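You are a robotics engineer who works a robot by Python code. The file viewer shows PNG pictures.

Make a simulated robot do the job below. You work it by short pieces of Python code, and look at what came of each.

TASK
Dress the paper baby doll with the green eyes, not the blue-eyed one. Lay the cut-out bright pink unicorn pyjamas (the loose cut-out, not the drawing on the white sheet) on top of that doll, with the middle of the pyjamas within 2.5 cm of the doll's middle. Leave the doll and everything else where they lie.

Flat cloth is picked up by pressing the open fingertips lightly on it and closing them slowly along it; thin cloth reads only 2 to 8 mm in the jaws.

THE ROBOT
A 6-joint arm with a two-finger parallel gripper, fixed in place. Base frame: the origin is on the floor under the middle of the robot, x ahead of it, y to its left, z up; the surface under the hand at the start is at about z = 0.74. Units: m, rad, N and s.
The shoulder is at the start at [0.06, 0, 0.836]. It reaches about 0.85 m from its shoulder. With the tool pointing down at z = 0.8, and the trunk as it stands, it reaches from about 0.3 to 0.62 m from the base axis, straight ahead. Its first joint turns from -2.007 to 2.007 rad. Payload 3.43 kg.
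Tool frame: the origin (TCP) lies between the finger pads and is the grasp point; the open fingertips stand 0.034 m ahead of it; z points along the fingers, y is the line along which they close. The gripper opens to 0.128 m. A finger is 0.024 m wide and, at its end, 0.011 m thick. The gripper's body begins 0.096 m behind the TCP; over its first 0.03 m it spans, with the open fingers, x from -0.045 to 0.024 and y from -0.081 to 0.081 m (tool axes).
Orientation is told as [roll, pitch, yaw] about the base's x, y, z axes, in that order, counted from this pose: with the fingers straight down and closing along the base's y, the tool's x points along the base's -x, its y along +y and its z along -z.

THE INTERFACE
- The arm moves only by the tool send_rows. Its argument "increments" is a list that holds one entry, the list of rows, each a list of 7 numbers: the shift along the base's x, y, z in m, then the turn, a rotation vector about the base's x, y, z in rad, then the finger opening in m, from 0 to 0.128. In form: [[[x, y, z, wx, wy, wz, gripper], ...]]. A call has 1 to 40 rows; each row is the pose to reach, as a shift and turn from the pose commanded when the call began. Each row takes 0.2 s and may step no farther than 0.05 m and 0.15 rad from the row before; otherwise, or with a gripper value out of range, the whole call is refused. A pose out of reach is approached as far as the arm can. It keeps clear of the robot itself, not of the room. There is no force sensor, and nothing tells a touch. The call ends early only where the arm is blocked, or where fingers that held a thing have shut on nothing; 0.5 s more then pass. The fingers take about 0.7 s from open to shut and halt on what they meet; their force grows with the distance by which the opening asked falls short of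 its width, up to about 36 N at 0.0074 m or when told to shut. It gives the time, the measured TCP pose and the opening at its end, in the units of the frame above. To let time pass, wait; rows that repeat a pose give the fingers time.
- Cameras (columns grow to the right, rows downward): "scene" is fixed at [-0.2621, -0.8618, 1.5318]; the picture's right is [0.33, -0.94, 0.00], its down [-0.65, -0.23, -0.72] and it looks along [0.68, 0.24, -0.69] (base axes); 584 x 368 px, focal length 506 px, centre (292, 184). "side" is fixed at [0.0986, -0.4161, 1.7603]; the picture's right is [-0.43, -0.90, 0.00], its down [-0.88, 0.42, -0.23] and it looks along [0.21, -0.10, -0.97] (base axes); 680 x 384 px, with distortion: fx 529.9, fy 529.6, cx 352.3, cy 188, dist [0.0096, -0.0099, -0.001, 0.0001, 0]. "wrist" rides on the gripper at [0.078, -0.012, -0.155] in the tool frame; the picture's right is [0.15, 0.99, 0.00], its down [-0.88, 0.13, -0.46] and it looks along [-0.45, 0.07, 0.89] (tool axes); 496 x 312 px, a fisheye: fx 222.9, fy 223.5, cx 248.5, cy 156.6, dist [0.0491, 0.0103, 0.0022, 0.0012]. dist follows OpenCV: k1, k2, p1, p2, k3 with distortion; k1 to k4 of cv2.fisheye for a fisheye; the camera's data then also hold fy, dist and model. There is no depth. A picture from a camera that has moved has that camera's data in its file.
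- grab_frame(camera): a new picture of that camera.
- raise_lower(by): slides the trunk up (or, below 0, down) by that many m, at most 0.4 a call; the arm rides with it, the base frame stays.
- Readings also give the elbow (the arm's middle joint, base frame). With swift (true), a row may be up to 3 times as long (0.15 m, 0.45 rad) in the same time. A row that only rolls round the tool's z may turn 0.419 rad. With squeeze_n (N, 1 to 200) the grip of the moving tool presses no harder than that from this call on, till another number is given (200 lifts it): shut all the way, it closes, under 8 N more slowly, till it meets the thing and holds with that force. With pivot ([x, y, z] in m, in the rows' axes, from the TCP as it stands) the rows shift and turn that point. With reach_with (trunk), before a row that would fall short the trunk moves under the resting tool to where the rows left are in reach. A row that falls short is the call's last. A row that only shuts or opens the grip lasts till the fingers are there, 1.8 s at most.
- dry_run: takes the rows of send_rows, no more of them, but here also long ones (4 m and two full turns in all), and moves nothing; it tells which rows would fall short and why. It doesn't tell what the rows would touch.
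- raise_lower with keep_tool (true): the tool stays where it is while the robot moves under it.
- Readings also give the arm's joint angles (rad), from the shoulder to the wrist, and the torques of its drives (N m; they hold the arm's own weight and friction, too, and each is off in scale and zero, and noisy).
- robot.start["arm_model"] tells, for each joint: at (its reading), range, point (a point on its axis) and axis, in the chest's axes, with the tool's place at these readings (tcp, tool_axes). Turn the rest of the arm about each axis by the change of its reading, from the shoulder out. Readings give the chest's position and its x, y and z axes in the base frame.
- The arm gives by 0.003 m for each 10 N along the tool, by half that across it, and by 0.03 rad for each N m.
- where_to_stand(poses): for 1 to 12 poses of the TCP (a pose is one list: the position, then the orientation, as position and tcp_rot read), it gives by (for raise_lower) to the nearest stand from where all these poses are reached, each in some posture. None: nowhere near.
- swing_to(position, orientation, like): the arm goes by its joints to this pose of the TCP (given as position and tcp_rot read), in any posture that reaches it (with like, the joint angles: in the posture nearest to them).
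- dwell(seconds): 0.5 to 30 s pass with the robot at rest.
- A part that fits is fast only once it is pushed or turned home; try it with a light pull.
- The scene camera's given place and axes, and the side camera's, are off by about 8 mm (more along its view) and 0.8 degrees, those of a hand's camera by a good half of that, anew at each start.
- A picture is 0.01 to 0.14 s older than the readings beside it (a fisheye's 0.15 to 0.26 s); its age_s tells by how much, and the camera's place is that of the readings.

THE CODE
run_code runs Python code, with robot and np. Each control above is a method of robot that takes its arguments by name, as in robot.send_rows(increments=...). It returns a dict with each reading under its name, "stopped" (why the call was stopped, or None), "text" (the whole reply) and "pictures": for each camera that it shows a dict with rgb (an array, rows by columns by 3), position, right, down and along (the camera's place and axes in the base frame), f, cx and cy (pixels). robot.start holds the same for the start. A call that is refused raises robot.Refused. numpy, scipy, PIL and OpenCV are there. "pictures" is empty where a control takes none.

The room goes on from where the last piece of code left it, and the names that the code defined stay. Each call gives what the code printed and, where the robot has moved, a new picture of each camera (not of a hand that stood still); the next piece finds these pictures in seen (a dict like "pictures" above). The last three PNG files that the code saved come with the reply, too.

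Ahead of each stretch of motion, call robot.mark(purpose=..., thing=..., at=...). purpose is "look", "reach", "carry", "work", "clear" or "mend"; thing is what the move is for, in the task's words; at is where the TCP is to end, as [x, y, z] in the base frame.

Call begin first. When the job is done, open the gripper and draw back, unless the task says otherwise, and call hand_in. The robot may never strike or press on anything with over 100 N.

Request:
begin()

```text
The code runs in /workdir/runs/start0.
time_s: 0.0
position: [0.437, -0.2222, 0.9739]
tcp_rot: [-0.001, 0.0, 0.0]
gripper_width: 0.1277
joint angles: [0.532, 0.476, 0.0, 0.726, 0.0, 1.941, -0.532]
joint torques: [-0.07, -12.4, -0.36, -3.48, 0.02, 0.06, -0.11]
elbow: [0.202, -0.0879, 1.0825]
trunk travel left (down, up): [-0.516, 0.474]
chest position: [0.0008, 0.0003, 0.8354]
chest axes: [[1.0, 0.0002, 0.0], [-0.0002, 1.0, 0.0], [0.0, 0.0, 1.0]]
at 0 s; pictures: scene, wrist, side
```

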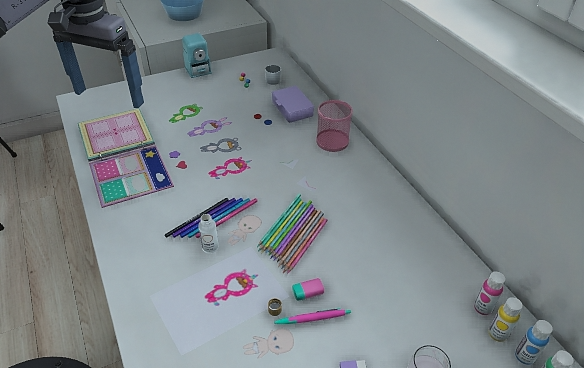

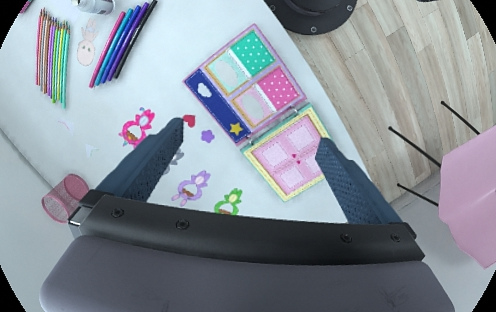

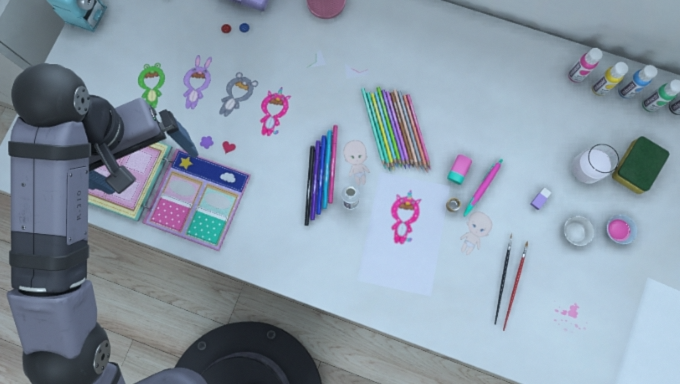

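```python
from PIL import Image
import cv2
S=robot.start
print(S.keys())
print(S['text'])
P=S['pictures']
for k,v in P.items():
    print(k,{a:b for a,b in v.items() if a!='rgb'})
def crop(img,x0,y0,x1,y1,s,name):
    im=Image.fromarray(img[y0:y1,x0:x1]).resize(((x1-x0)*s,(y1-y0)*s),Image.BICUBIC); im.save(name)
crop(P['side']['rgb'],320,120,520,270,6,'a.png')
crop(P['scene']['rgb'],170,140,350,368,5,'b.png')
crop(P['side']['rgb'],200,50,380,220,6,'c.png')
print(S['arm_model'])
```

```text
dict_keys(['stopped', 'text', 'time_s', 'position', 'tcp_rot', 'gripper_width', 'joint angles', 'joint torques', 'elbow', 'trunk travel left (down, up)', 'chest position', 'chest axes', 'pictures', 'arm_model'])
time_s: 0.0
position: [0.437, -0.2222, 0.9739]
tcp_rot: [-0.001, 0.0, 0.0]
gripper_width: 0.1277
joint angles: [0.532, 0.476, 0.0, 0.726, 0.0, 1.941, -0.532]
joint torques: [-0.07, -12.4, -0.36, -3.48, 0.02, 0.06, -0.11]
elbow: [0.202, -0.0879, 1.0825]
trunk travel left (down, up): [-0.516, 0.474]
chest position: [0.0008, 0.0003, 0.8354]
chest axes: [[1.0, 0.0002, 0.0], [-0.0002, 1.0, 0.0], [0.0, 0.0, 1.0]]
scene {'position': array([-0.2621, -0.8618,  1.5318]), 'right': array([ 0.3281, -0.9447,  0.    ]), 'down': array([-0.6541, -0.2272, -0.7215]), 'along': array([ 0.6816,  0.2367, -0.6924]), 'f': 505.5, 'cx': 292.0, 'cy': 184.0, 'age_s': 0.083}
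wrist {'position': array([ 0.3598, -0.2345,  1.1308]), 'right': array([-1.456e-01,  9.894e-01, -6.000e-04]), 'down': array([0.8809, 0.13  , 0.4552]), 'along': array([ 0.4504,  0.0658, -0.8904]), 'f': 222.9, 'cx': 248.5, 'cy': 156.6, 'fy': 223.5, 'dist': array([0.0491, 0.0103, 0.0022, 0.0012]), 'model': 'fisheye', 'age_s': 0.222}
side {'position': array([ 0.0986, -0.4161,  1.7603]), 'right': array([-0.4305, -0.9026,  0.    ]), 'down': array([-0.8785,  0.419 , -0.2295]), 'along': array([ 0.2071, -0.0988, -0.9733]), 'f': 529.9, 'cx': 352.3, 'cy': 188.0, 'fy': 529.6, 'dist': array([ 0.0096, -0.0099, -0.001 ,  0.0001,  0.    ]), 'model': 'radial', 'age_s': 0.079}
{'at': [0.5325, 0.47595, 0.0, 0.72553, 0.0, 1.93993, -0.53267], 'range': [[-1.95477, 1.95477], [-0.31416, 2.70526], [0.0, 0.0], [0.03491, 2.56563], [-2.86234, 2.86234], [-2.00713, 2.00713], [-3.00197, 3.00197]], 'point': [[0.06, 0.0, -0.1], [0.06, 0.0, 0.0], [0.0952, -0.0207, 0.0792], [0.204, -0.0849, 0.248], [0.2711, -0.1244, 0.3156], [0.4366, -0.2219, 0.3899], [0.4366, -0.2219, 0.3199]], 'axis': [[0.0, 0.0, -1.0], [0.5076, 0.8616, 0.0], [0.0, 0.0, 0.0], [0.5076, 0.8616, 0.0], [0.8035, -0.4734, 0.3609], [0.5076, 0.8616, 0.0], [0.0001, -0.0001, -1.0]], 'slides': [False, False, False, False, False, False, False], 'tcp': [0.4366, -0.2219, 0.1389], 'tool_axes': [[-1.0, -0.0002, -0.0001], [-0.0002, 1.0, -0.0001], [0.0001, -0.0001, -1.0]]}
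at 0 s; pictures: a.png, b.png, c.png
```

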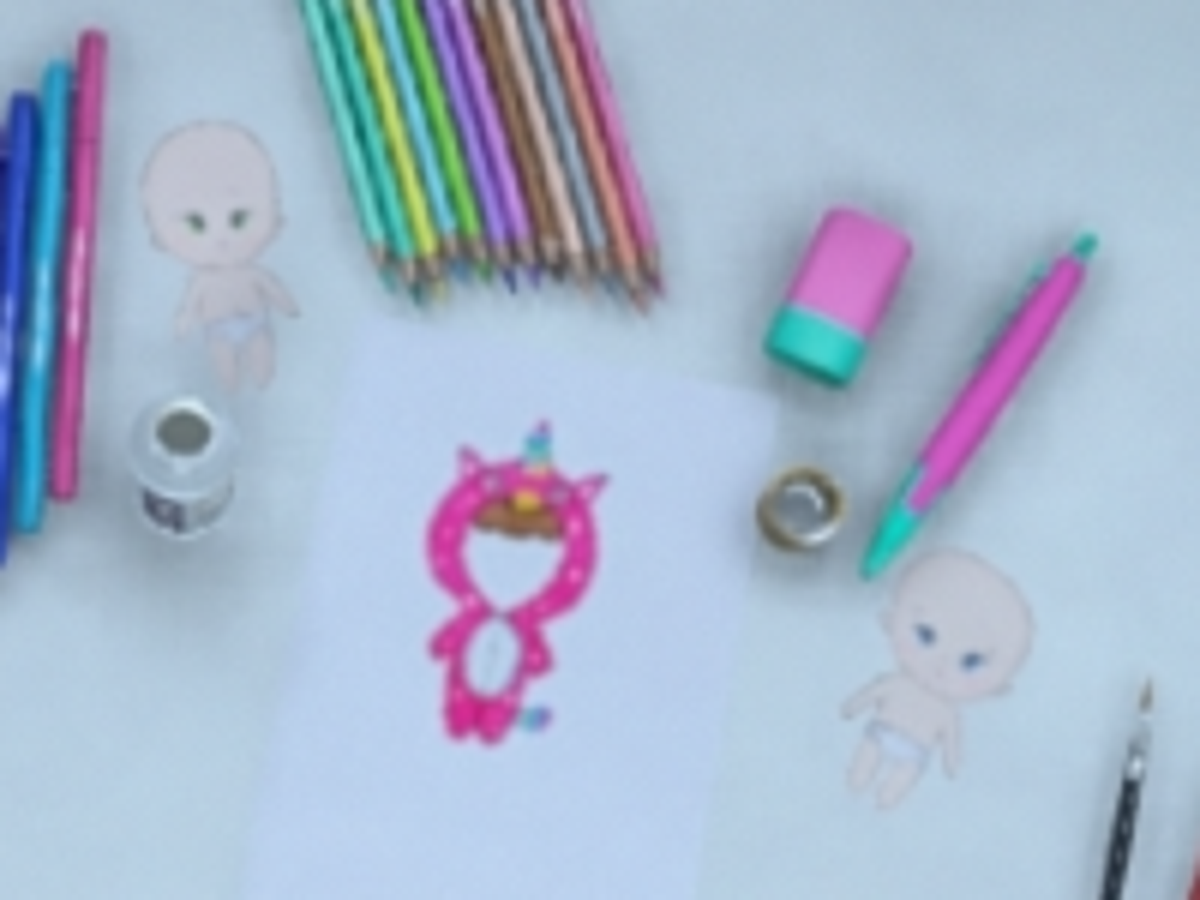

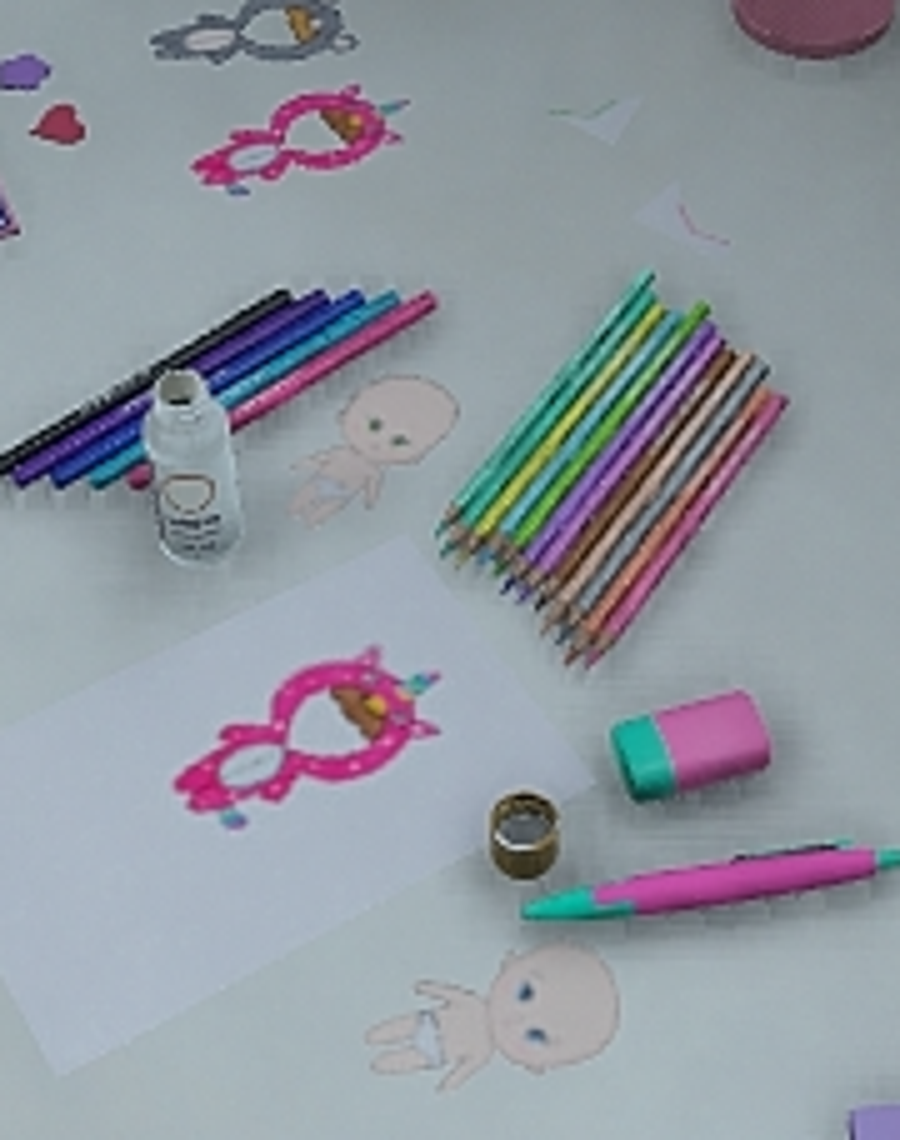

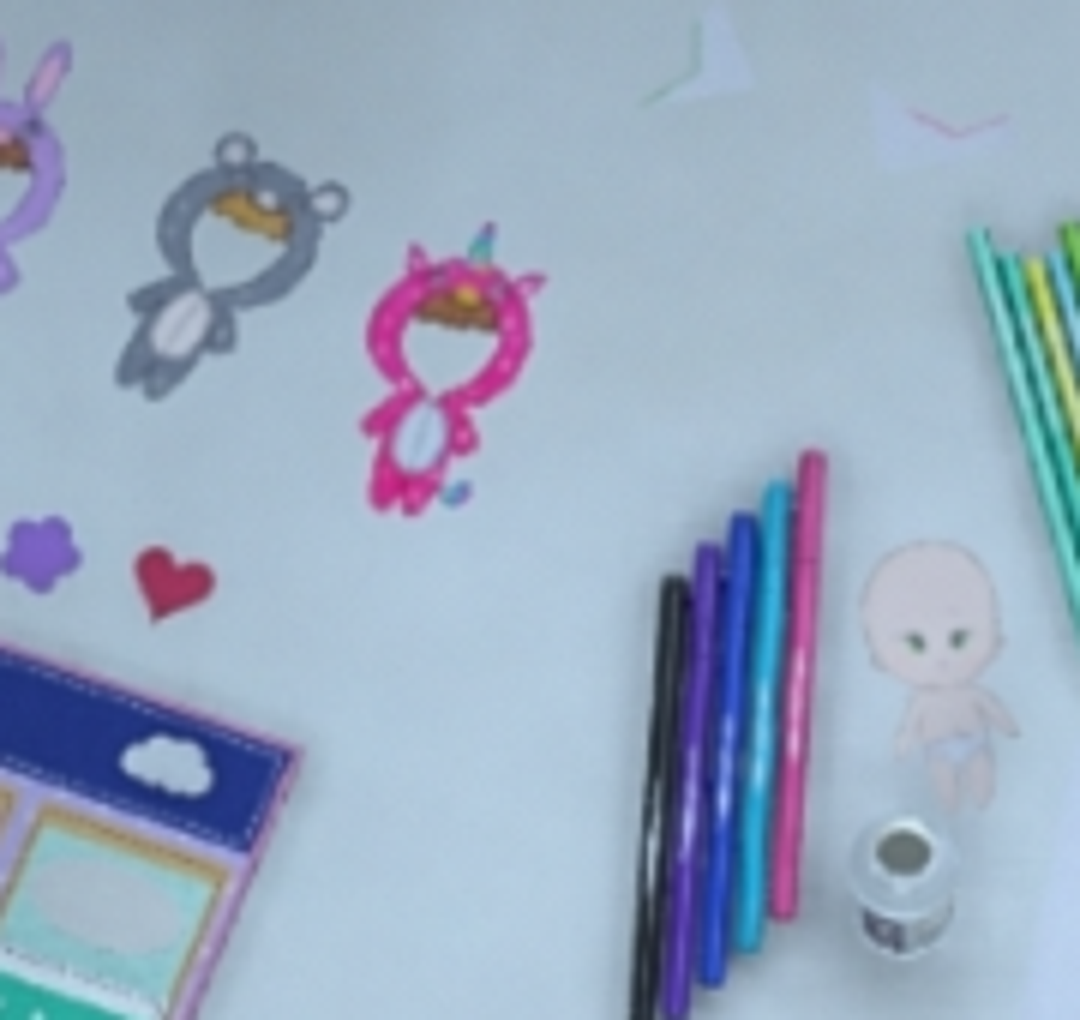

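```python
def ray(c,u,v):
    fx=c['f'];fy=c.get('fy',fx)
    K=np.array([[fx,0,c['cx']],[0,fy,c['cy']],[0,0,1.]])
    p=np.array([[[u,v]]],float)
    if c.get('model')=='fisheye':
        q=cv2.fisheye.undistortPoints(p,K,np.array(c['dist'],float))[0,0]
    elif 'dist' in c:
        q=cv2.undistortPoints(p,K,np.array(c['dist'],float))[0,0]
    else: q=np.array([(u-c['cx'])/fx,(v-c['cy'])/fy])
    d=q[0]*np.array(c['right'])+q[1]*np.array(c['down'])+np.array(c['along'])
    return np.array(c['position'],float),d/np.linalg.norm(d)
def onz(c,u,v,z=0.74):
    o,d=ray(c,u,v); return o+d*(z-o[2])/d[2]
def tri(obs):
    A=np.zeros((3,3));b=np.zeros(3)
    R=[ray(*o) for o in obs]
    for o,d in R:
        M=np.eye(3)-np.outer(d,d);A+=M;b+=M@o
    p=np.linalg.solve(A,b)
    return p,[float(np.linalg.norm(np.cross(p-o,d))) for o,d in R]
def proj(c,p):
    fx=c['f'];fy=c.get('fy',fx)
    K=np.array([[fx,0,c['cx']],[0,fy,c['cy']],[0,0,1.]])
    R=np.array([c['right'],c['down'],c['along']],float)
    q=(np.atleast_2d(p)-np.array(c['position']))@R.T
    if c.get('model')=='fisheye':
        return cv2.fisheye.projectPoints(q.reshape(-1,1,3),np.zeros(3),np.zeros(3),K,np.array(c['dist'],float))[0].reshape(-1,2)
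    return cv2.projectPoints(q.reshape(-1,1,3),np.zeros(3),np.zeros(3),K,np.array(c.get('dist',np.zeros(5)),float))[0].reshape(-1,2)
np.set_printoptions(precision=4,suppress=True)
# average multiple frames
def avg(cam,n=8):
    fs=[robot.grab_frame(camera=cam)['pictures'][cam] for i in range(n)]
    c=dict(fs[-1]); c['rgb']=np.mean([f['rgb'].astype(float) for f in fs],0).round().astype(np.uint8); return c
sd=avg('side');sc=avg('scene');wr=avg('wrist')
sd0,sc0,wr0=sd,sc,wr
def A_(x,y):return (320+(x+.5)/6-.5,120+(y+.5)/6-.5)
def B_(x,y):return (170+(x+.5)/5-.5,140+(y+.5)/5-.5)
def C_(x,y):return (200+(x+.5)/6-.5,50+(y+.5)/6-.5)
pairs={'horn':(C_(490,224),B_(408,102)),'tail':(C_(456,494),B_(237,189)),'belly':(C_(420,436),B_(252,158)),'nose':(C_(467,294),B_(353,120)),'heart':(C_(173,582),B_(62,124)),
'eyeL':(A_(196,222),B_(375,426)),'eyeR':(A_(238,217),B_(400,441)),'nappy':(A_(237,328),B_(330,489)),'bottletop':(A_(184,432),B_(179,387)),'blueL':(A_(925,633),B_(526,992)),'blueR':(A_(971,660),B_(537,1035)),'dtail':(A_(536,717),B_(234,819)),'dnose':(A_(526,501),B_(375,704))}
for k,(a,b) in pairs.items():
    print(k,onz(sd,*a),onz(sc,*b),tri([(sd,*a),(sc,*b)]))
crop(wr['rgb'],30,0,260,230,5,'a.png')
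crop(sd['rgb'],245,75,305,145,14,'b.png')
crop(sd['rgb'],325,130,385,220,12,'c.png')
```

```text
horn [ 0.5731 -0.4795  0.74  ] [ 0.5634 -0.4723  0.74  ] (array([ 0.5682, -0.4756,  0.7408]), [0.005565727496895432, 0.005565727496895262])
tail [ 0.4882 -0.4296  0.74  ] [ 0.4816 -0.4215  0.74  ] (array([ 0.4828, -0.4261,  0.7437]), [0.005002641802713757, 0.0050026418027138584])
belly [ 0.5124 -0.4269  0.74  ] [ 0.503 -0.419  0.74 ] (array([ 0.5071, -0.4229,  0.7416]), [0.0058582419771925475, 0.0058582419771927696])
nose [ 0.5528 -0.462   0.74  ] [ 0.5429 -0.4527  0.74  ] (array([ 0.5464, -0.4574,  0.7428]), [0.006386887829164192, 0.006386887829164177])
heart [ 0.5005 -0.3313  0.74  ] [ 0.4953 -0.3242  0.74  ] (array([ 0.4957, -0.3289,  0.7437]), [0.004200638065710973, 0.004200638065711266])
eyeL [ 0.3742 -0.5475  0.74  ] [ 0.3687 -0.538   0.74  ] (array([ 0.3688, -0.5432,  0.7456]), [0.005063352507429821, 0.005063352507429767])
eyeR [ 0.3697 -0.5609  0.74  ] [ 0.3645 -0.5511  0.74  ] (array([ 0.3642, -0.5564,  0.7462]), [0.0051073946105195875, 0.005107394610519715])
nappy [ 0.3353 -0.544   0.74  ] [ 0.3312 -0.5341  0.74  ] (array([ 0.33  , -0.5397,  0.7471]), [0.004748446716436967, 0.00474844671643704])
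bottletop [ 0.3109 -0.5129  0.74  ] [ 0.3618 -0.451   0.74  ] (array([ 0.289 , -0.502 ,  0.8354]), [0.0026972069420325797, 0.002697206942032808])
blueL [ 0.147 -0.701  0.74 ] [ 0.1469 -0.6885  0.74  ] (array([ 0.1433, -0.6941,  0.7536]), [0.00420571188692473, 0.004205711886924672])
blueR [ 0.1328 -0.7102  0.74  ] [ 0.1331 -0.6977  0.74  ] (array([ 0.1294, -0.7031,  0.7541]), [0.004068821165416933, 0.004068821165417156])
dtail [ 0.1769 -0.5748  0.74  ] [ 0.1766 -0.5642  0.74  ] (array([ 0.1733, -0.5706,  0.7513]), [0.003597896080822604, 0.0035978960808226708])
dnose [ 0.2417 -0.604   0.74  ] [ 0.2398 -0.5928  0.74  ] (array([ 0.237 , -0.599 ,  0.7504]), [0.004420501416563874, 0.004420501416563703])
at 0 s; pictures: a.png, b.png, c.png
```

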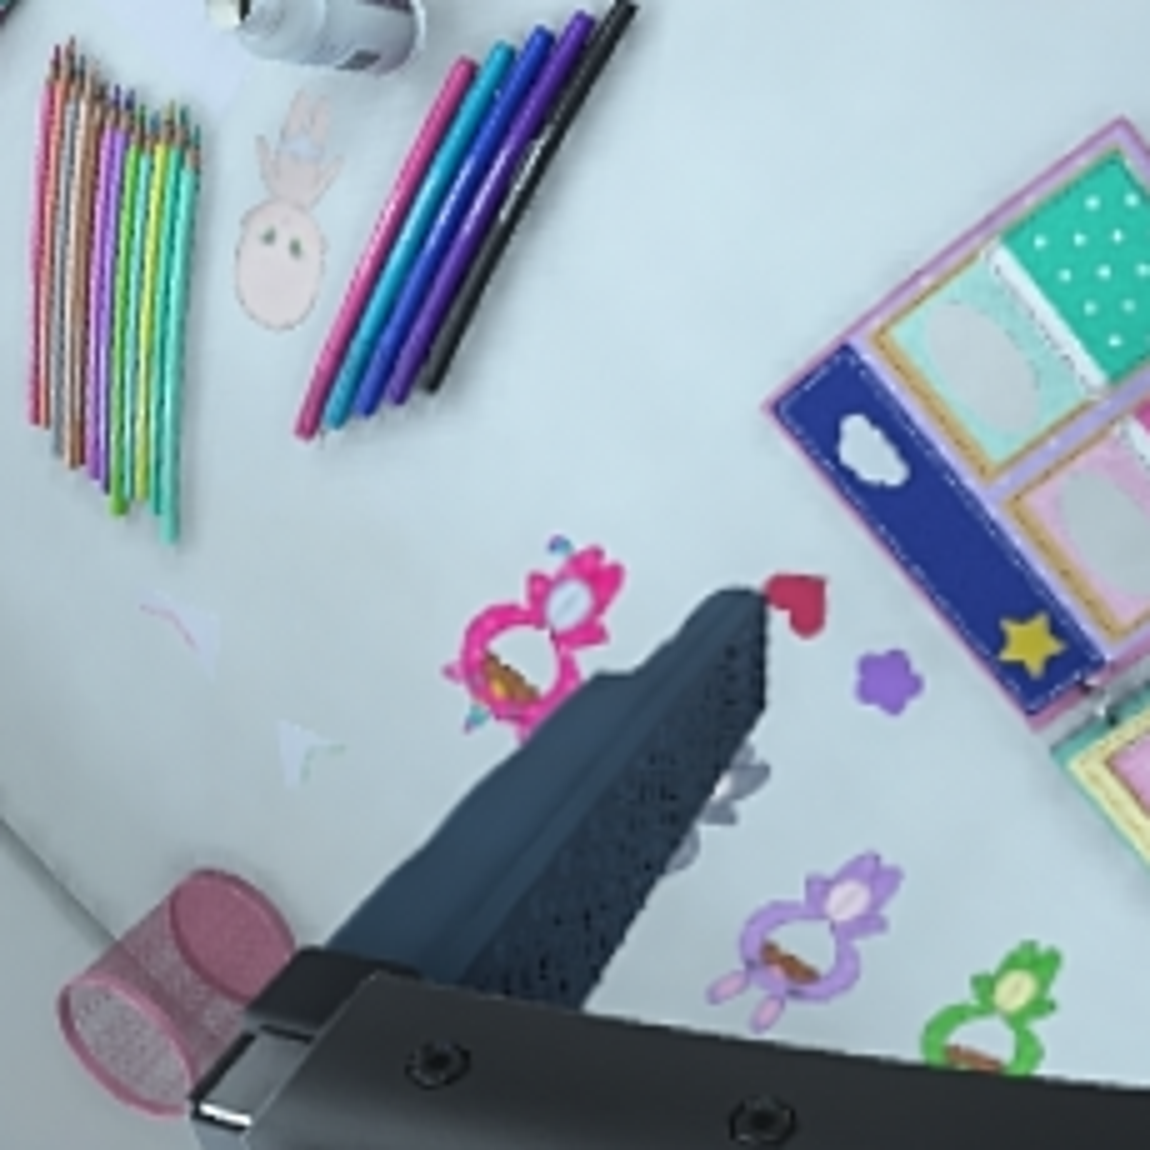

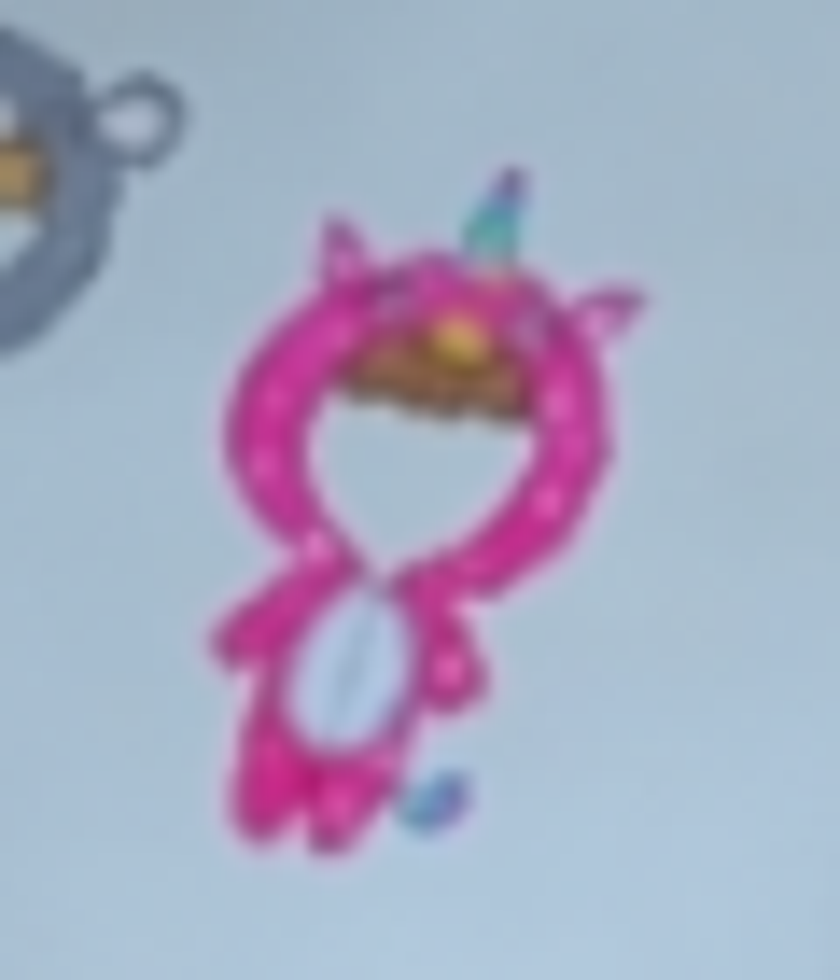

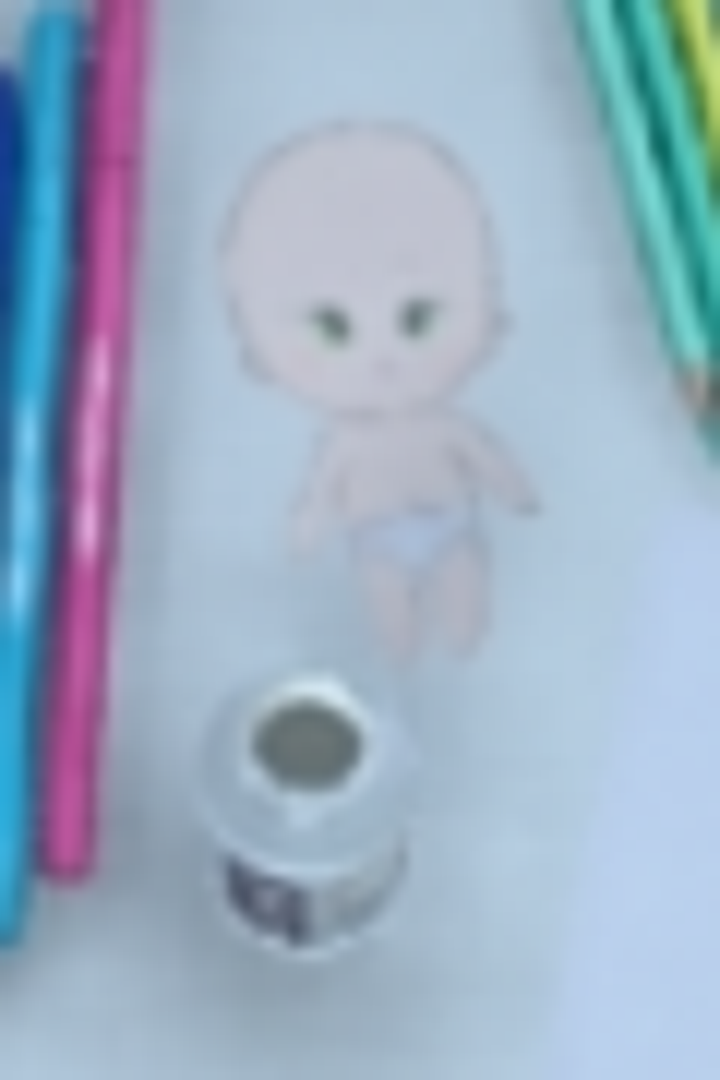

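```python
from scipy.spatial.transform import Rotation as Rot
def top(c,x0,x1,y0,y1,z=0.74,res=0.0004,grid=0.02):
    # picture: up = +x, left = +y
    xs=np.arange(x1,x0,-res);ys=np.arange(y1,y0,-res)
    X,Y=np.meshgrid(xs,ys,indexing='ij')
    uv=proj(c,np.c_[X.ravel(),Y.ravel(),np.full(X.size,z)]).astype(np.float32)
    im=cv2.remap(c['rgb'],uv[:,0].reshape(X.shape),uv[:,1].reshape(X.shape),cv2.INTER_CUBIC)
    if grid:
        for x in np.arange(np.ceil(x0/grid)*grid,x1,grid):
            r=int(round((x1-x)/res)); cv2.putText(im,'%.2f'%x,(0,r+4),0,0.4,(0,0,0))
            for y in np.arange(np.ceil(y0/grid)*grid,y1,grid):
                cc=int(round((y1-y)/res)); cv2.drawMarker(im,(cc,r),(0,0,0),0,4)
        for y in np.arange(np.ceil(y0/grid)*grid,y1,grid):
            cc=int(round((y1-y)/res)); cv2.putText(im,'%.2f'%y,(cc-20,12),0,0.4,(0,0,0))
    return im
for n,c in zip('abc',(sd,sc,wr)):
    Image.fromarray(top(c,0.25,0.62,-0.65,-0.30)).save(n+'.png')
R0=np.diag([-1.,1,-1])
def Rof(yaw,lean,ldir=None):
    # lean: fingertips point outward along direction ldir
    if ldir is None: ldir=yaw
    ax=np.array([np.sin(ldir),-np.cos(ldir),0])
    return Rot.from_rotvec(ax*lean)*Rot.from_euler('z',yaw)
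def tcp_from_tip(tip,R): return np.array(tip)-0.034*(R.as_matrix()@R0)[:,2]
for lean in (0,0.04,0.07,0.1,0.15):
    Ra=Rof(np.radians(-41),lean);Rb=Rof(np.radians(-15.5),lean)
    pa=tcp_from_tip([0.511,-0.426,0.74],Ra);pb=tcp_from_tip([0.345,-0.544,0.74],Rb)
    poses=[list(pa)+list(Ra.as_euler('xyz')),list(pb)+list(Rb.as_euler('xyz')),list(pa+[0,0,.1])+list(Ra.as_euler('xyz')),list(pb+[0,0,.12])+list(Rb.as_euler('xyz'))]
    print(lean,(Ra.as_matrix()@R0)[:,2],robot.where_to_stand(poses=[[float(x) for x in p] for p in poses])['text'])
```

```text
0 [ 0.  0. -1.] by: None
0.04 [ 0.0302 -0.0262 -0.9992] by: None
0.07 [ 0.0528 -0.0459 -0.9976] by: None
0.1 [ 0.0753 -0.0655 -0.995 ] by: None
0.15 [ 0.1128 -0.098  -0.9888] by: None
at 0 s; pictures: scene, wrist, side, a.png, b.png, c.png
```

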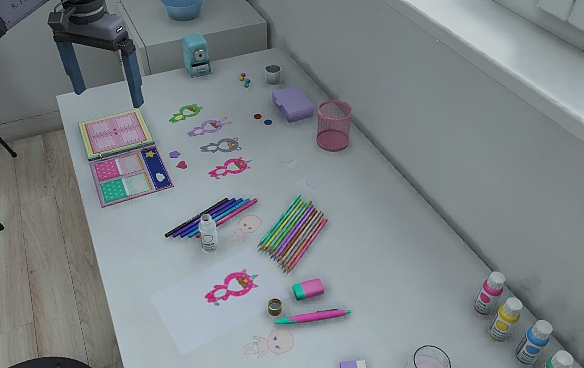

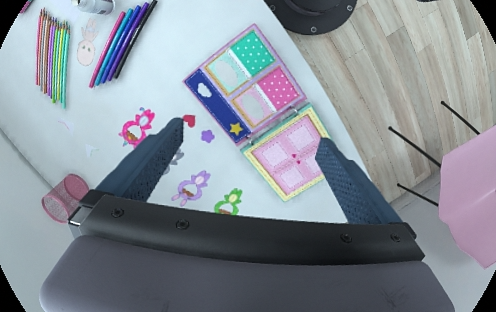

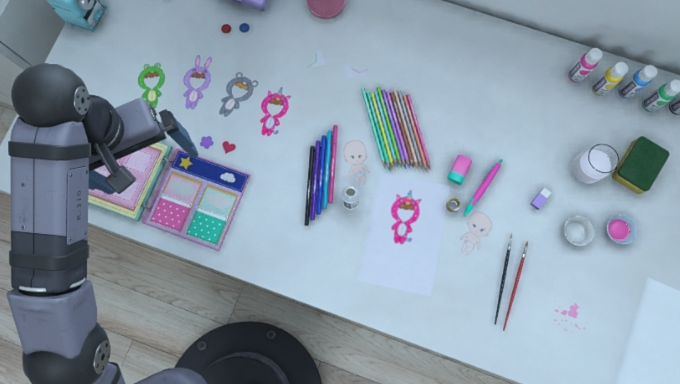

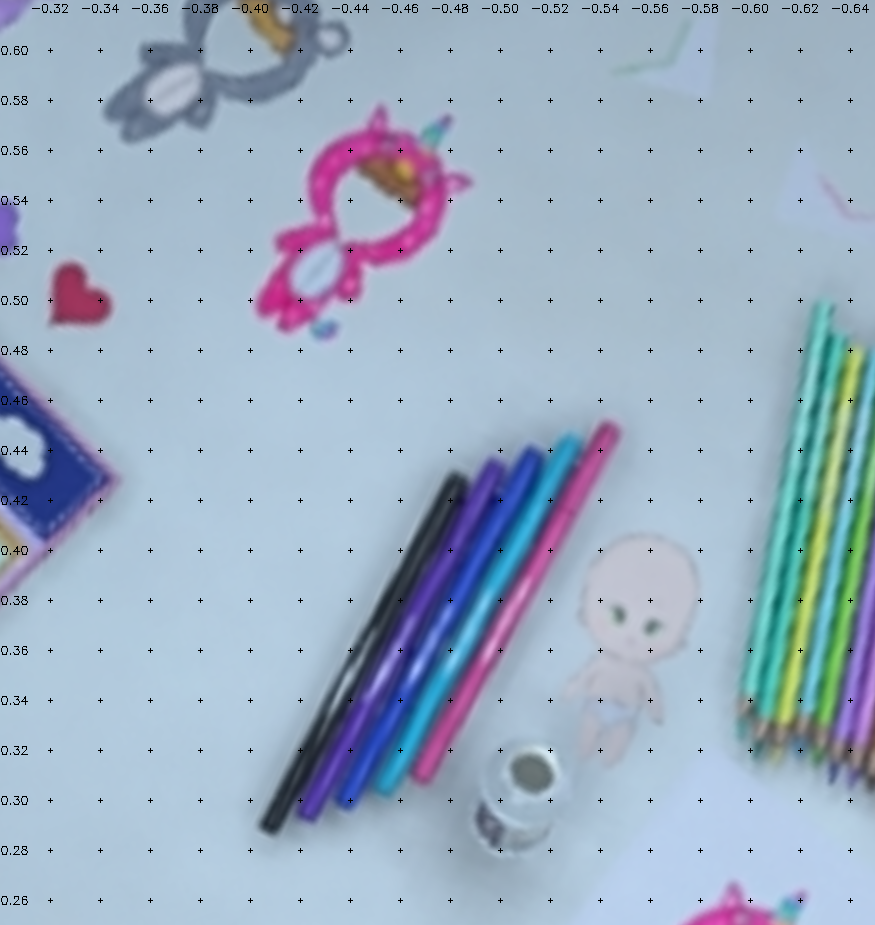

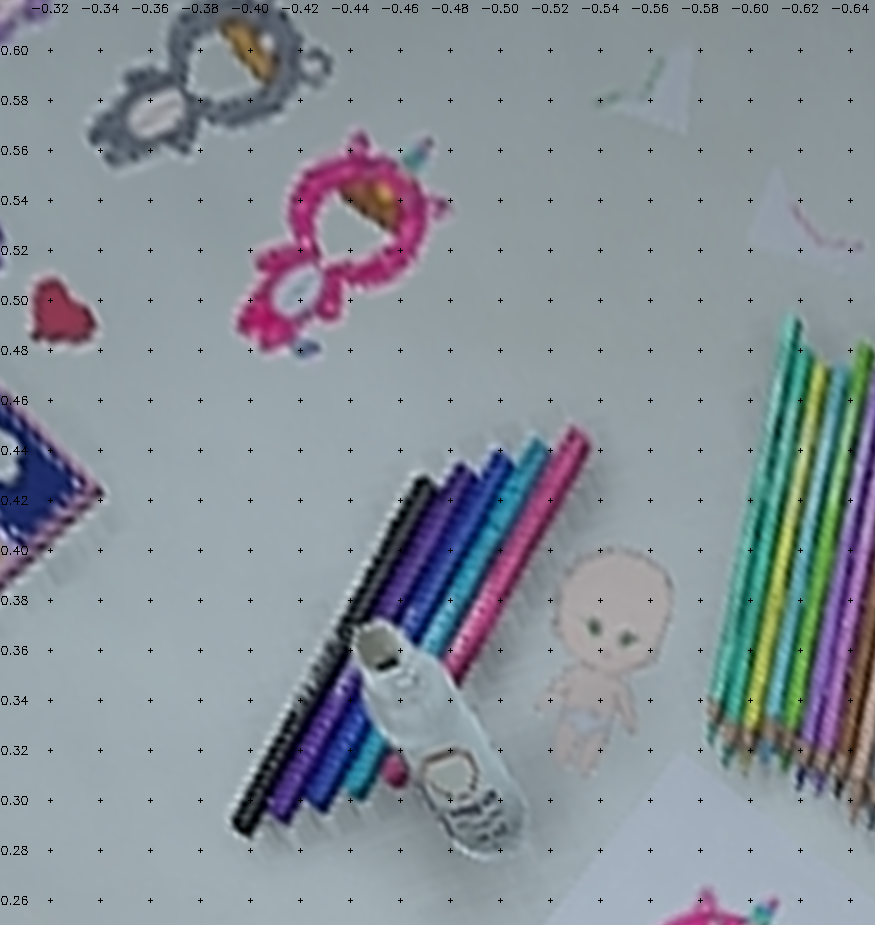

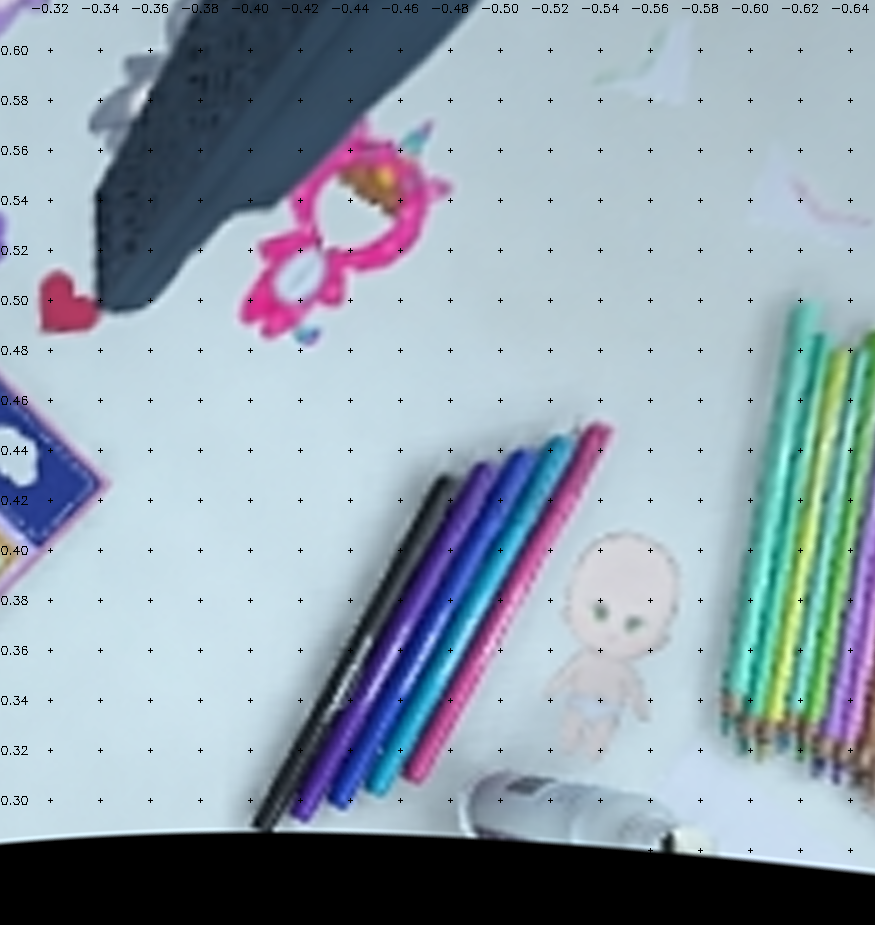

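```python
from scipy.optimize import least_squares
AM=S['arm_model']
def fk(q,cz):
    T=np.eye(4)
    for i in range(7):
        a=np.array(AM['axis'][i]);
        if np.linalg.norm(a)<.5: continue
        p=np.array(AM['point'][i]);R=Rot.from_rotvec(a/np.linalg.norm(a)*(q[i]-AM['at'][i])).as_matrix()
        M=np.eye(4);M[:3,:3]=R;M[:3,3]=p-R@p;T=T@M
    return T[:3,:3]@np.array(AM['tcp'])+T[:3,3]+[0,0,cz],T[:3,:3]@np.array(AM['tool_axes']).T
idx=[0,1,3,4,5,6]
def ik(p,R,cz,q0=None):
    q0=np.array(AM['at'] if q0 is None else q0)
    Rt=R.as_matrix()@R0
    def f(x):
        q=np.zeros(7);q[idx]=x;pp,RR=fk(q,cz)
        return np.r_[pp-p,0.3*Rot.from_matrix(RR@Rt.T).as_rotvec()]
    rg=np.array(AM['range'])[idx]
    r=least_squares(f,q0[idx],bounds=(rg[:,0],rg[:,1]))
    return r.x,np.linalg.norm(r.fun)
def pose(p,R): return [float(x) for x in list(p)+list(R.as_euler('xyz'))]
for lean in (0.04,0.07,0.1,0.13,0.16,0.2,0.25):
    Ra=Rof(np.radians(-41),lean);Rb=Rof(np.radians(-17),lean)
    pa=tcp_from_tip([0.512,-0.423,0.74],Ra);pb=tcp_from_tip([0.346,-0.541,0.74],Rb)
    print(lean,[robot.where_to_stand(poses=[pose(p+[0,0,dz],R)])['text'] for p,R in((pa,Ra),(pb,Rb)) for dz in (0,0.06)], robot.where_to_stand(poses=[pose(p+[0,0,dz],R) for p,R in((pa,Ra),(pb,Rb)) for dz in (0,0.06)])['text'])
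    print('   ',ik(pa,Ra,1.03),ik(pb,Rb,1.03))
```

```text
0.04 ['by: None', 'by: None', 'by: None', 'by: None'] by: None
    (array([ 0.7531,  1.4624,  0.2318,  0.0016,  1.4014, -0.0377]), np.float64(0.0028163810831635713)) (array([ 1.0979,  1.4519,  0.2525,  0.0291,  1.4094, -0.8055]), np.float64(3.916642993427195e-08))
0.07 ['by: None', 'by: None', 'by: None', 'by: None'] by: None
    (array([ 0.7536,  1.335 ,  0.4856,  0.0028,  1.251 , -0.0388]), np.float64(2.460382007308531e-08)) (array([ 1.1082,  1.3215,  0.5124,  0.0533,  1.2598, -0.8266]), np.float64(1.5455319362088855e-11))
0.1 ['by: None', 'by: None', 'by: None', 'by: None'] by: None
    (array([ 0.7541,  1.2517,  0.6532,  0.0043,  1.1367, -0.0401]), np.float64(6.208826677361525e-11)) (array([ 1.1186,  1.2649,  0.6271,  0.0791,  1.1824, -0.8494]), np.float64(6.777167248324703e-13))
0.13 ['by: None', 'by: None', 'by: None', 'by: None'] by: None
    (array([ 0.7547,  1.194 ,  0.7712,  0.0059,  1.0465, -0.0417]), np.float64(5.816427788481503e-10)) (array([ 1.1292,  1.2226,  0.7144,  0.1068,  1.1191, -0.875 ]), np.float64(1.381865004498453e-10))
0.16 ['by: 0.2', 'by: None', 'by: None', 'by: None'] by: None
    (array([ 0.7553,  1.1475,  0.8677,  0.0077,  0.9665, -0.0435]), np.float64(4.194742043023674e-08)) (array([ 1.14  ,  1.188 ,  0.7872,  0.1366,  1.0634, -0.9036]), np.float64(3.1995736638465405e-11))
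0.2 ['by: 0.2', 'by: 0.2', 'by: 0.2', 'by: None'] by: None
    (array([ 0.7561,  1.0962,  0.977 ,  0.0105,  0.8685, -0.0464]), np.float64(1.3356870310503568e-11)) (array([ 1.1546,  1.1499,  0.8702,  0.1799,  0.9971, -0.9463]), np.float64(4.016872817689091e-12))
0.25 ['by: 0.2', 'by: 0.2', 'by: 0.2', 'by: 0.2'] by: 0.2
    (array([ 0.7571,  1.0434,  1.0939,  0.015 ,  0.7546, -0.0511]), np.float64(1.4286680132152857e-10)) (array([ 1.1732,  1.1112,  0.9584,  0.2406,  0.9241, -1.0077]), np.float64(4.083757535030403e-13))
at 0 s; pictures: scene, wrist, side
```

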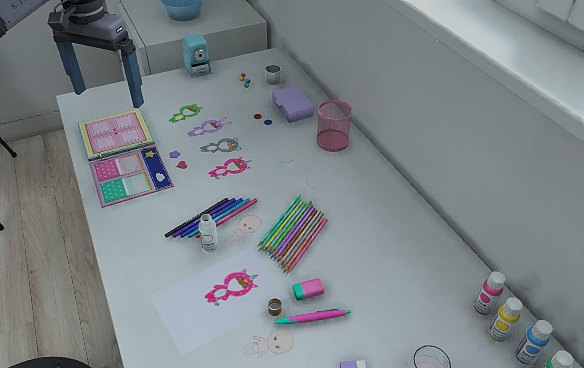

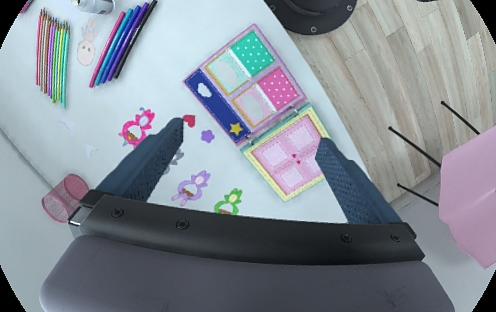

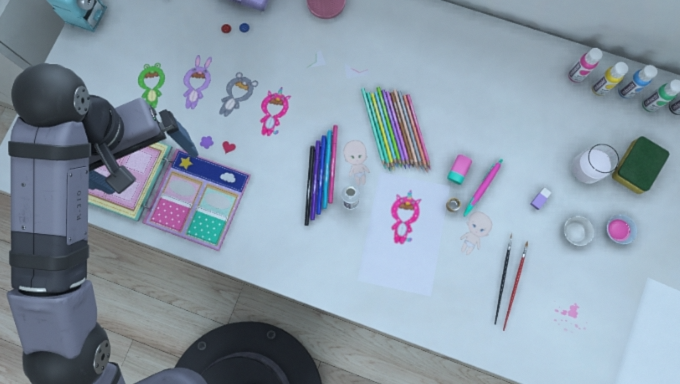

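```python
p0=np.array(S['position'])
for lean in (0.06,0.09,0.12,0.16):
    Ra=Rof(np.radians(-41),lean);Rb=Rof(np.radians(-17),lean)
    pa=tcp_from_tip([0.512,-0.423,0.74],Ra);pb=tcp_from_tip([0.346,-0.541,0.74],Rb)
    for p,R in((pa,Ra),(pb,Rb)):
        r=robot.dry_run(increments=[[[float(x) for x in list(p-p0)+list(R.as_rotvec())+[0.03]]]])
        print(lean,r['text'])
# bundle adjustment
def T_(c,col,row): # top view pixel -> image pixel
    return proj(c,[0.62-row*0.0004,-0.30-col*0.0004,0.74])[0]
tops=[cv2.cvtColor(top(c,0.25,0.62,-0.65,-0.30,grid=0),cv2.COLOR_RGB2LAB).astype(np.float32) for c in (sd,sc,wr)]
feat={'belly':(315,275,45),'fringe':(410,190,30),'heart':(75,295,30),'eyes':(635,620,40),'corner':(85,480,30),'scrap1':(670,60,35),'scrap2':(835,205,30),'nappy':(612,715,40)}
obs={}
for k,(x,y,h) in feat.items():
    t=tops[0][y-h:y+h+1,x-h:x+h+1];o=[T_(sd,x,y)]
    for j,c in((1,sc),(2,wr)):
        y0=max(0,y-h-45);x0=max(0,x-h-45)
        m=cv2.matchTemplate(tops[j][y0:y+h+46,x0:x+h+46],t,cv2.TM_CCOEFF_NORMED)
        _,mx,_,l=cv2.minMaxLoc(m);print(k,j,round(mx,2),x0+l[0]+h-x,y0+l[1]+h-y)
        o.append(T_(c,x0+l[0]+h,y0+l[1]+h))
    obs[k]=o
```

```text
0.06 would fall short: row 1 (row 1: the arm is stretched; short by 0.074 m and 0.175 rad; the last pose is in reach with the trunk moved by 0.15 m; with reach_with the robot looks for a place from which the rows are in reach)
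0.06 would fall short: row 1 (row 1: the arm is stretched; short by 0.063 m and 0.052 rad; the last pose is in reach with the trunk moved by 0.1 m; with reach_with the robot looks for a place from which the rows are in reach)
0.09 would fall short: row 1 (row 1: the arm is stretched; short by 0.049 m and 0.122 rad; the last pose is in reach with the trunk moved by 0.1 m; with reach_with the robot looks for a place from which the rows are in reach)
0.09 would fall short: row 1 (row 1: the arm is stretched; short by 0.049 m and 0.035 rad; the last pose is in reach with the trunk moved by 0.1 m; with reach_with the robot looks for a place from which the rows are in reach)
0.12 would fall short: row 1 (row 1: the arm is stretched; short by 0.025 m and 0.052 rad; the last pose is in reach with the trunk moved by 0.05 m; with reach_with the robot looks for a place from which the rows are in reach)
0.12 would fall short: row 1 (row 1: the arm is stretched; short by 0.034 m and 0.035 rad; the last pose is in reach with the trunk moved by 0.05 m; with reach_with the robot looks for a place from which the rows are in reach)
0.16 every row is in reach
0.16 would fall short: row 1 (row 1: the arm is stretched; short by 0.011 m and 0.017 rad; the last pose is in reach with the trunk moved by 0.05 m; with reach_with the robot looks for a place from which the rows are in reach)
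belly 1 0.95 -19 20
belly 2 0.99 -16 6
fringe 1 0.96 -20 24
fringe 2 0.98 -20 8
heart 1 0.91 -18 16
heart 2 0.97 -13 8
eyes 1 0.96 -25 12
eyes 2 0.97 -19 -3
corner 1 0.87 -22 7
corner 2 0.98 -8 6
scrap1 1 0.89 -23 31
scrap1 2 0.93 -24 8
scrap2 1 0.91 -30 26
scrap2 2 0.93 -27 2
nappy 1 0.83 -25 10
nappy 2 0.87 -18 -4
at 0 s; pictures: scene, wrist, side
```

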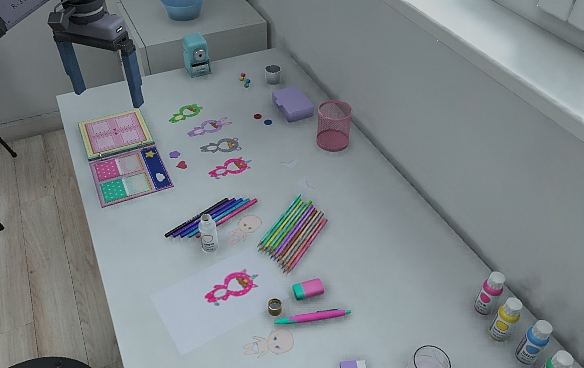

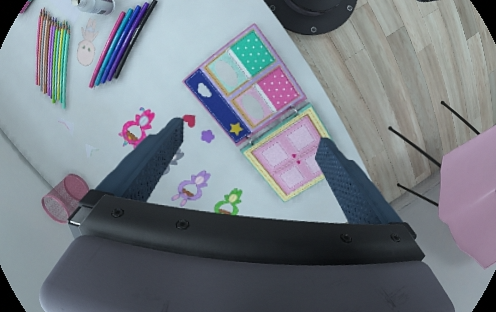

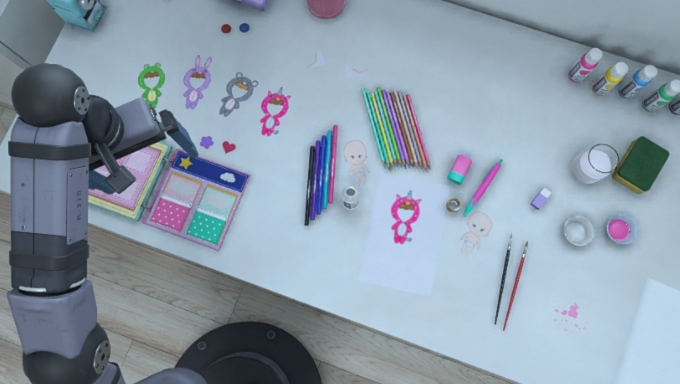

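```python
Ra=Rof(np.radians(-41),0.08)
pg=tcp_from_tip([0.511,-0.423,0.74],Ra)
ppre=pg+[0,0,0.05]
robot.mark(purpose='reach',thing='cut-out bright pink unicorn pyjamas',at=[float(x) for x in pg])
r=robot.raise_lower(by=0.2,keep_tool=True);print(r['text'])
cur={'p':np.array(r['position']),'R':Rot.from_euler('xyz',r['tcp_rot']),'g':0.128}
def rows_to(ps,Rs,gs):
    return [[float(x) for x in list(p-cur['p'])+list((R*cur['R'].inv()).as_rotvec())+[g]] for p,R,g in zip(ps,Rs,gs)]
def send(ps,Rs,gs,**kw):
    rows=rows_to(ps,Rs,gs)
    r=robot.send_rows(increments=[rows],**kw)
    cur.update(p=np.array(ps[-1]),R=Rs[-1],g=gs[-1])
    print(r['text']);print('cmd',cur['p'],cur['R'].as_euler('xyz'),'stopped',r['stopped'])
    return r
def ease(n): 
    t=np.arange(1,n+1)/n; return t*t*(3-2*t)
def slerp(Ra,Rb,s): return Rot.from_rotvec((Rb*Ra.inv()).as_rotvec()*s)*Ra
def bez(P,s):
    P=[np.array(p,float) for p in P]
    while len(P)>1:P=[a*(1-s)+b*s for a,b in zip(P,P[1:])]
    return P[0]
ss=ease(13)
ps=[bez([cur['p'],ppre+[-0.015,0.03,0.05],ppre],s) for s in ss]
Rs=[slerp(cur['R'],Ra,min(1,s*1.1)) for s in ss];gs=[0.128+(0.06-0.128)*s for s in ss]
print([round(ik(p,R,r['chest position'][2])[0][2],2) for p,R in zip(ps,Rs)])
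d=robot.dry_run(increments=[rows_to(ps,Rs,gs)]);print(d['text'])
if 'every row is in reach' in d['text'] and not r['stopped']:
    r=send(ps,Rs,gs)
    wr1=avg('wrist');r1=r
    crop(wr1['rgb'],150,20,350,220,5,'a.png')
    Image.fromarray(top(wr1,0.46,0.60,-0.51,-0.37,res=0.00015,grid=0.01)).save('b.png')
```

```text
time_s: 3.6
position: [0.436, -0.2226, 0.9738]
tcp_rot: [-0.001, 0.0, 0.0]
gripper_width: 0.1277
joint angles: [0.532, 0.375, 0.0, 1.555, 0.0, 1.211, -0.532]
joint torques: [-0.15, -11.98, -0.43, -3.74, 0.06, 0.09, -0.06]
elbow: [0.1826, -0.0703, 1.3009]
trunk travel left (down, up): [-0.716, 0.274]
chest position: [-0.0012, 0.0002, 1.0355]
chest axes: [[1.0, 0.0, 0.0], [0.0, 1.0, 0.0], [0.0, 0.0, 1.0]]
[np.float64(1.54), np.float64(1.5), np.float64(1.44), np.float64(1.35), np.float64(1.25), np.float64(1.13), np.float64(1.01), np.float64(0.89), np.float64(0.78), np.float64(0.69), np.float64(0.62), np.float64(0.56), np.float64(0.54)]
every row is in reach
time_s: 6.5
position: [0.5089, -0.42, 0.8247]
tcp_rot: [-0.001, -0.079, -0.716]
gripper_width: 0.061
joint angles: [0.754, 1.232, 0.0, 0.538, 0.0, 1.293, -0.038]
joint torques: [-0.05, -18.88, -0.19, -3.67, 0.12, -0.12, -0.12]
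elbow: [0.2718, -0.2021, 1.1005]
joints allow a turn about the tool's z of: [2.967, -2.967]
trunk travel left (down, up): [-0.716, 0.274]
chest position: [-0.0013, 0.0002, 1.0354]
chest axes: [[1.0, 0.0, 0.0001], [0.0, 1.0, 0.0001], [-0.0001, -0.0001, 1.0]]
cmd [ 0.5089 -0.4212  0.8239] [ 0.     -0.08   -0.7156] stopped None
at 7 s; pictures: scene, wrist, side, a.png, b.png
```

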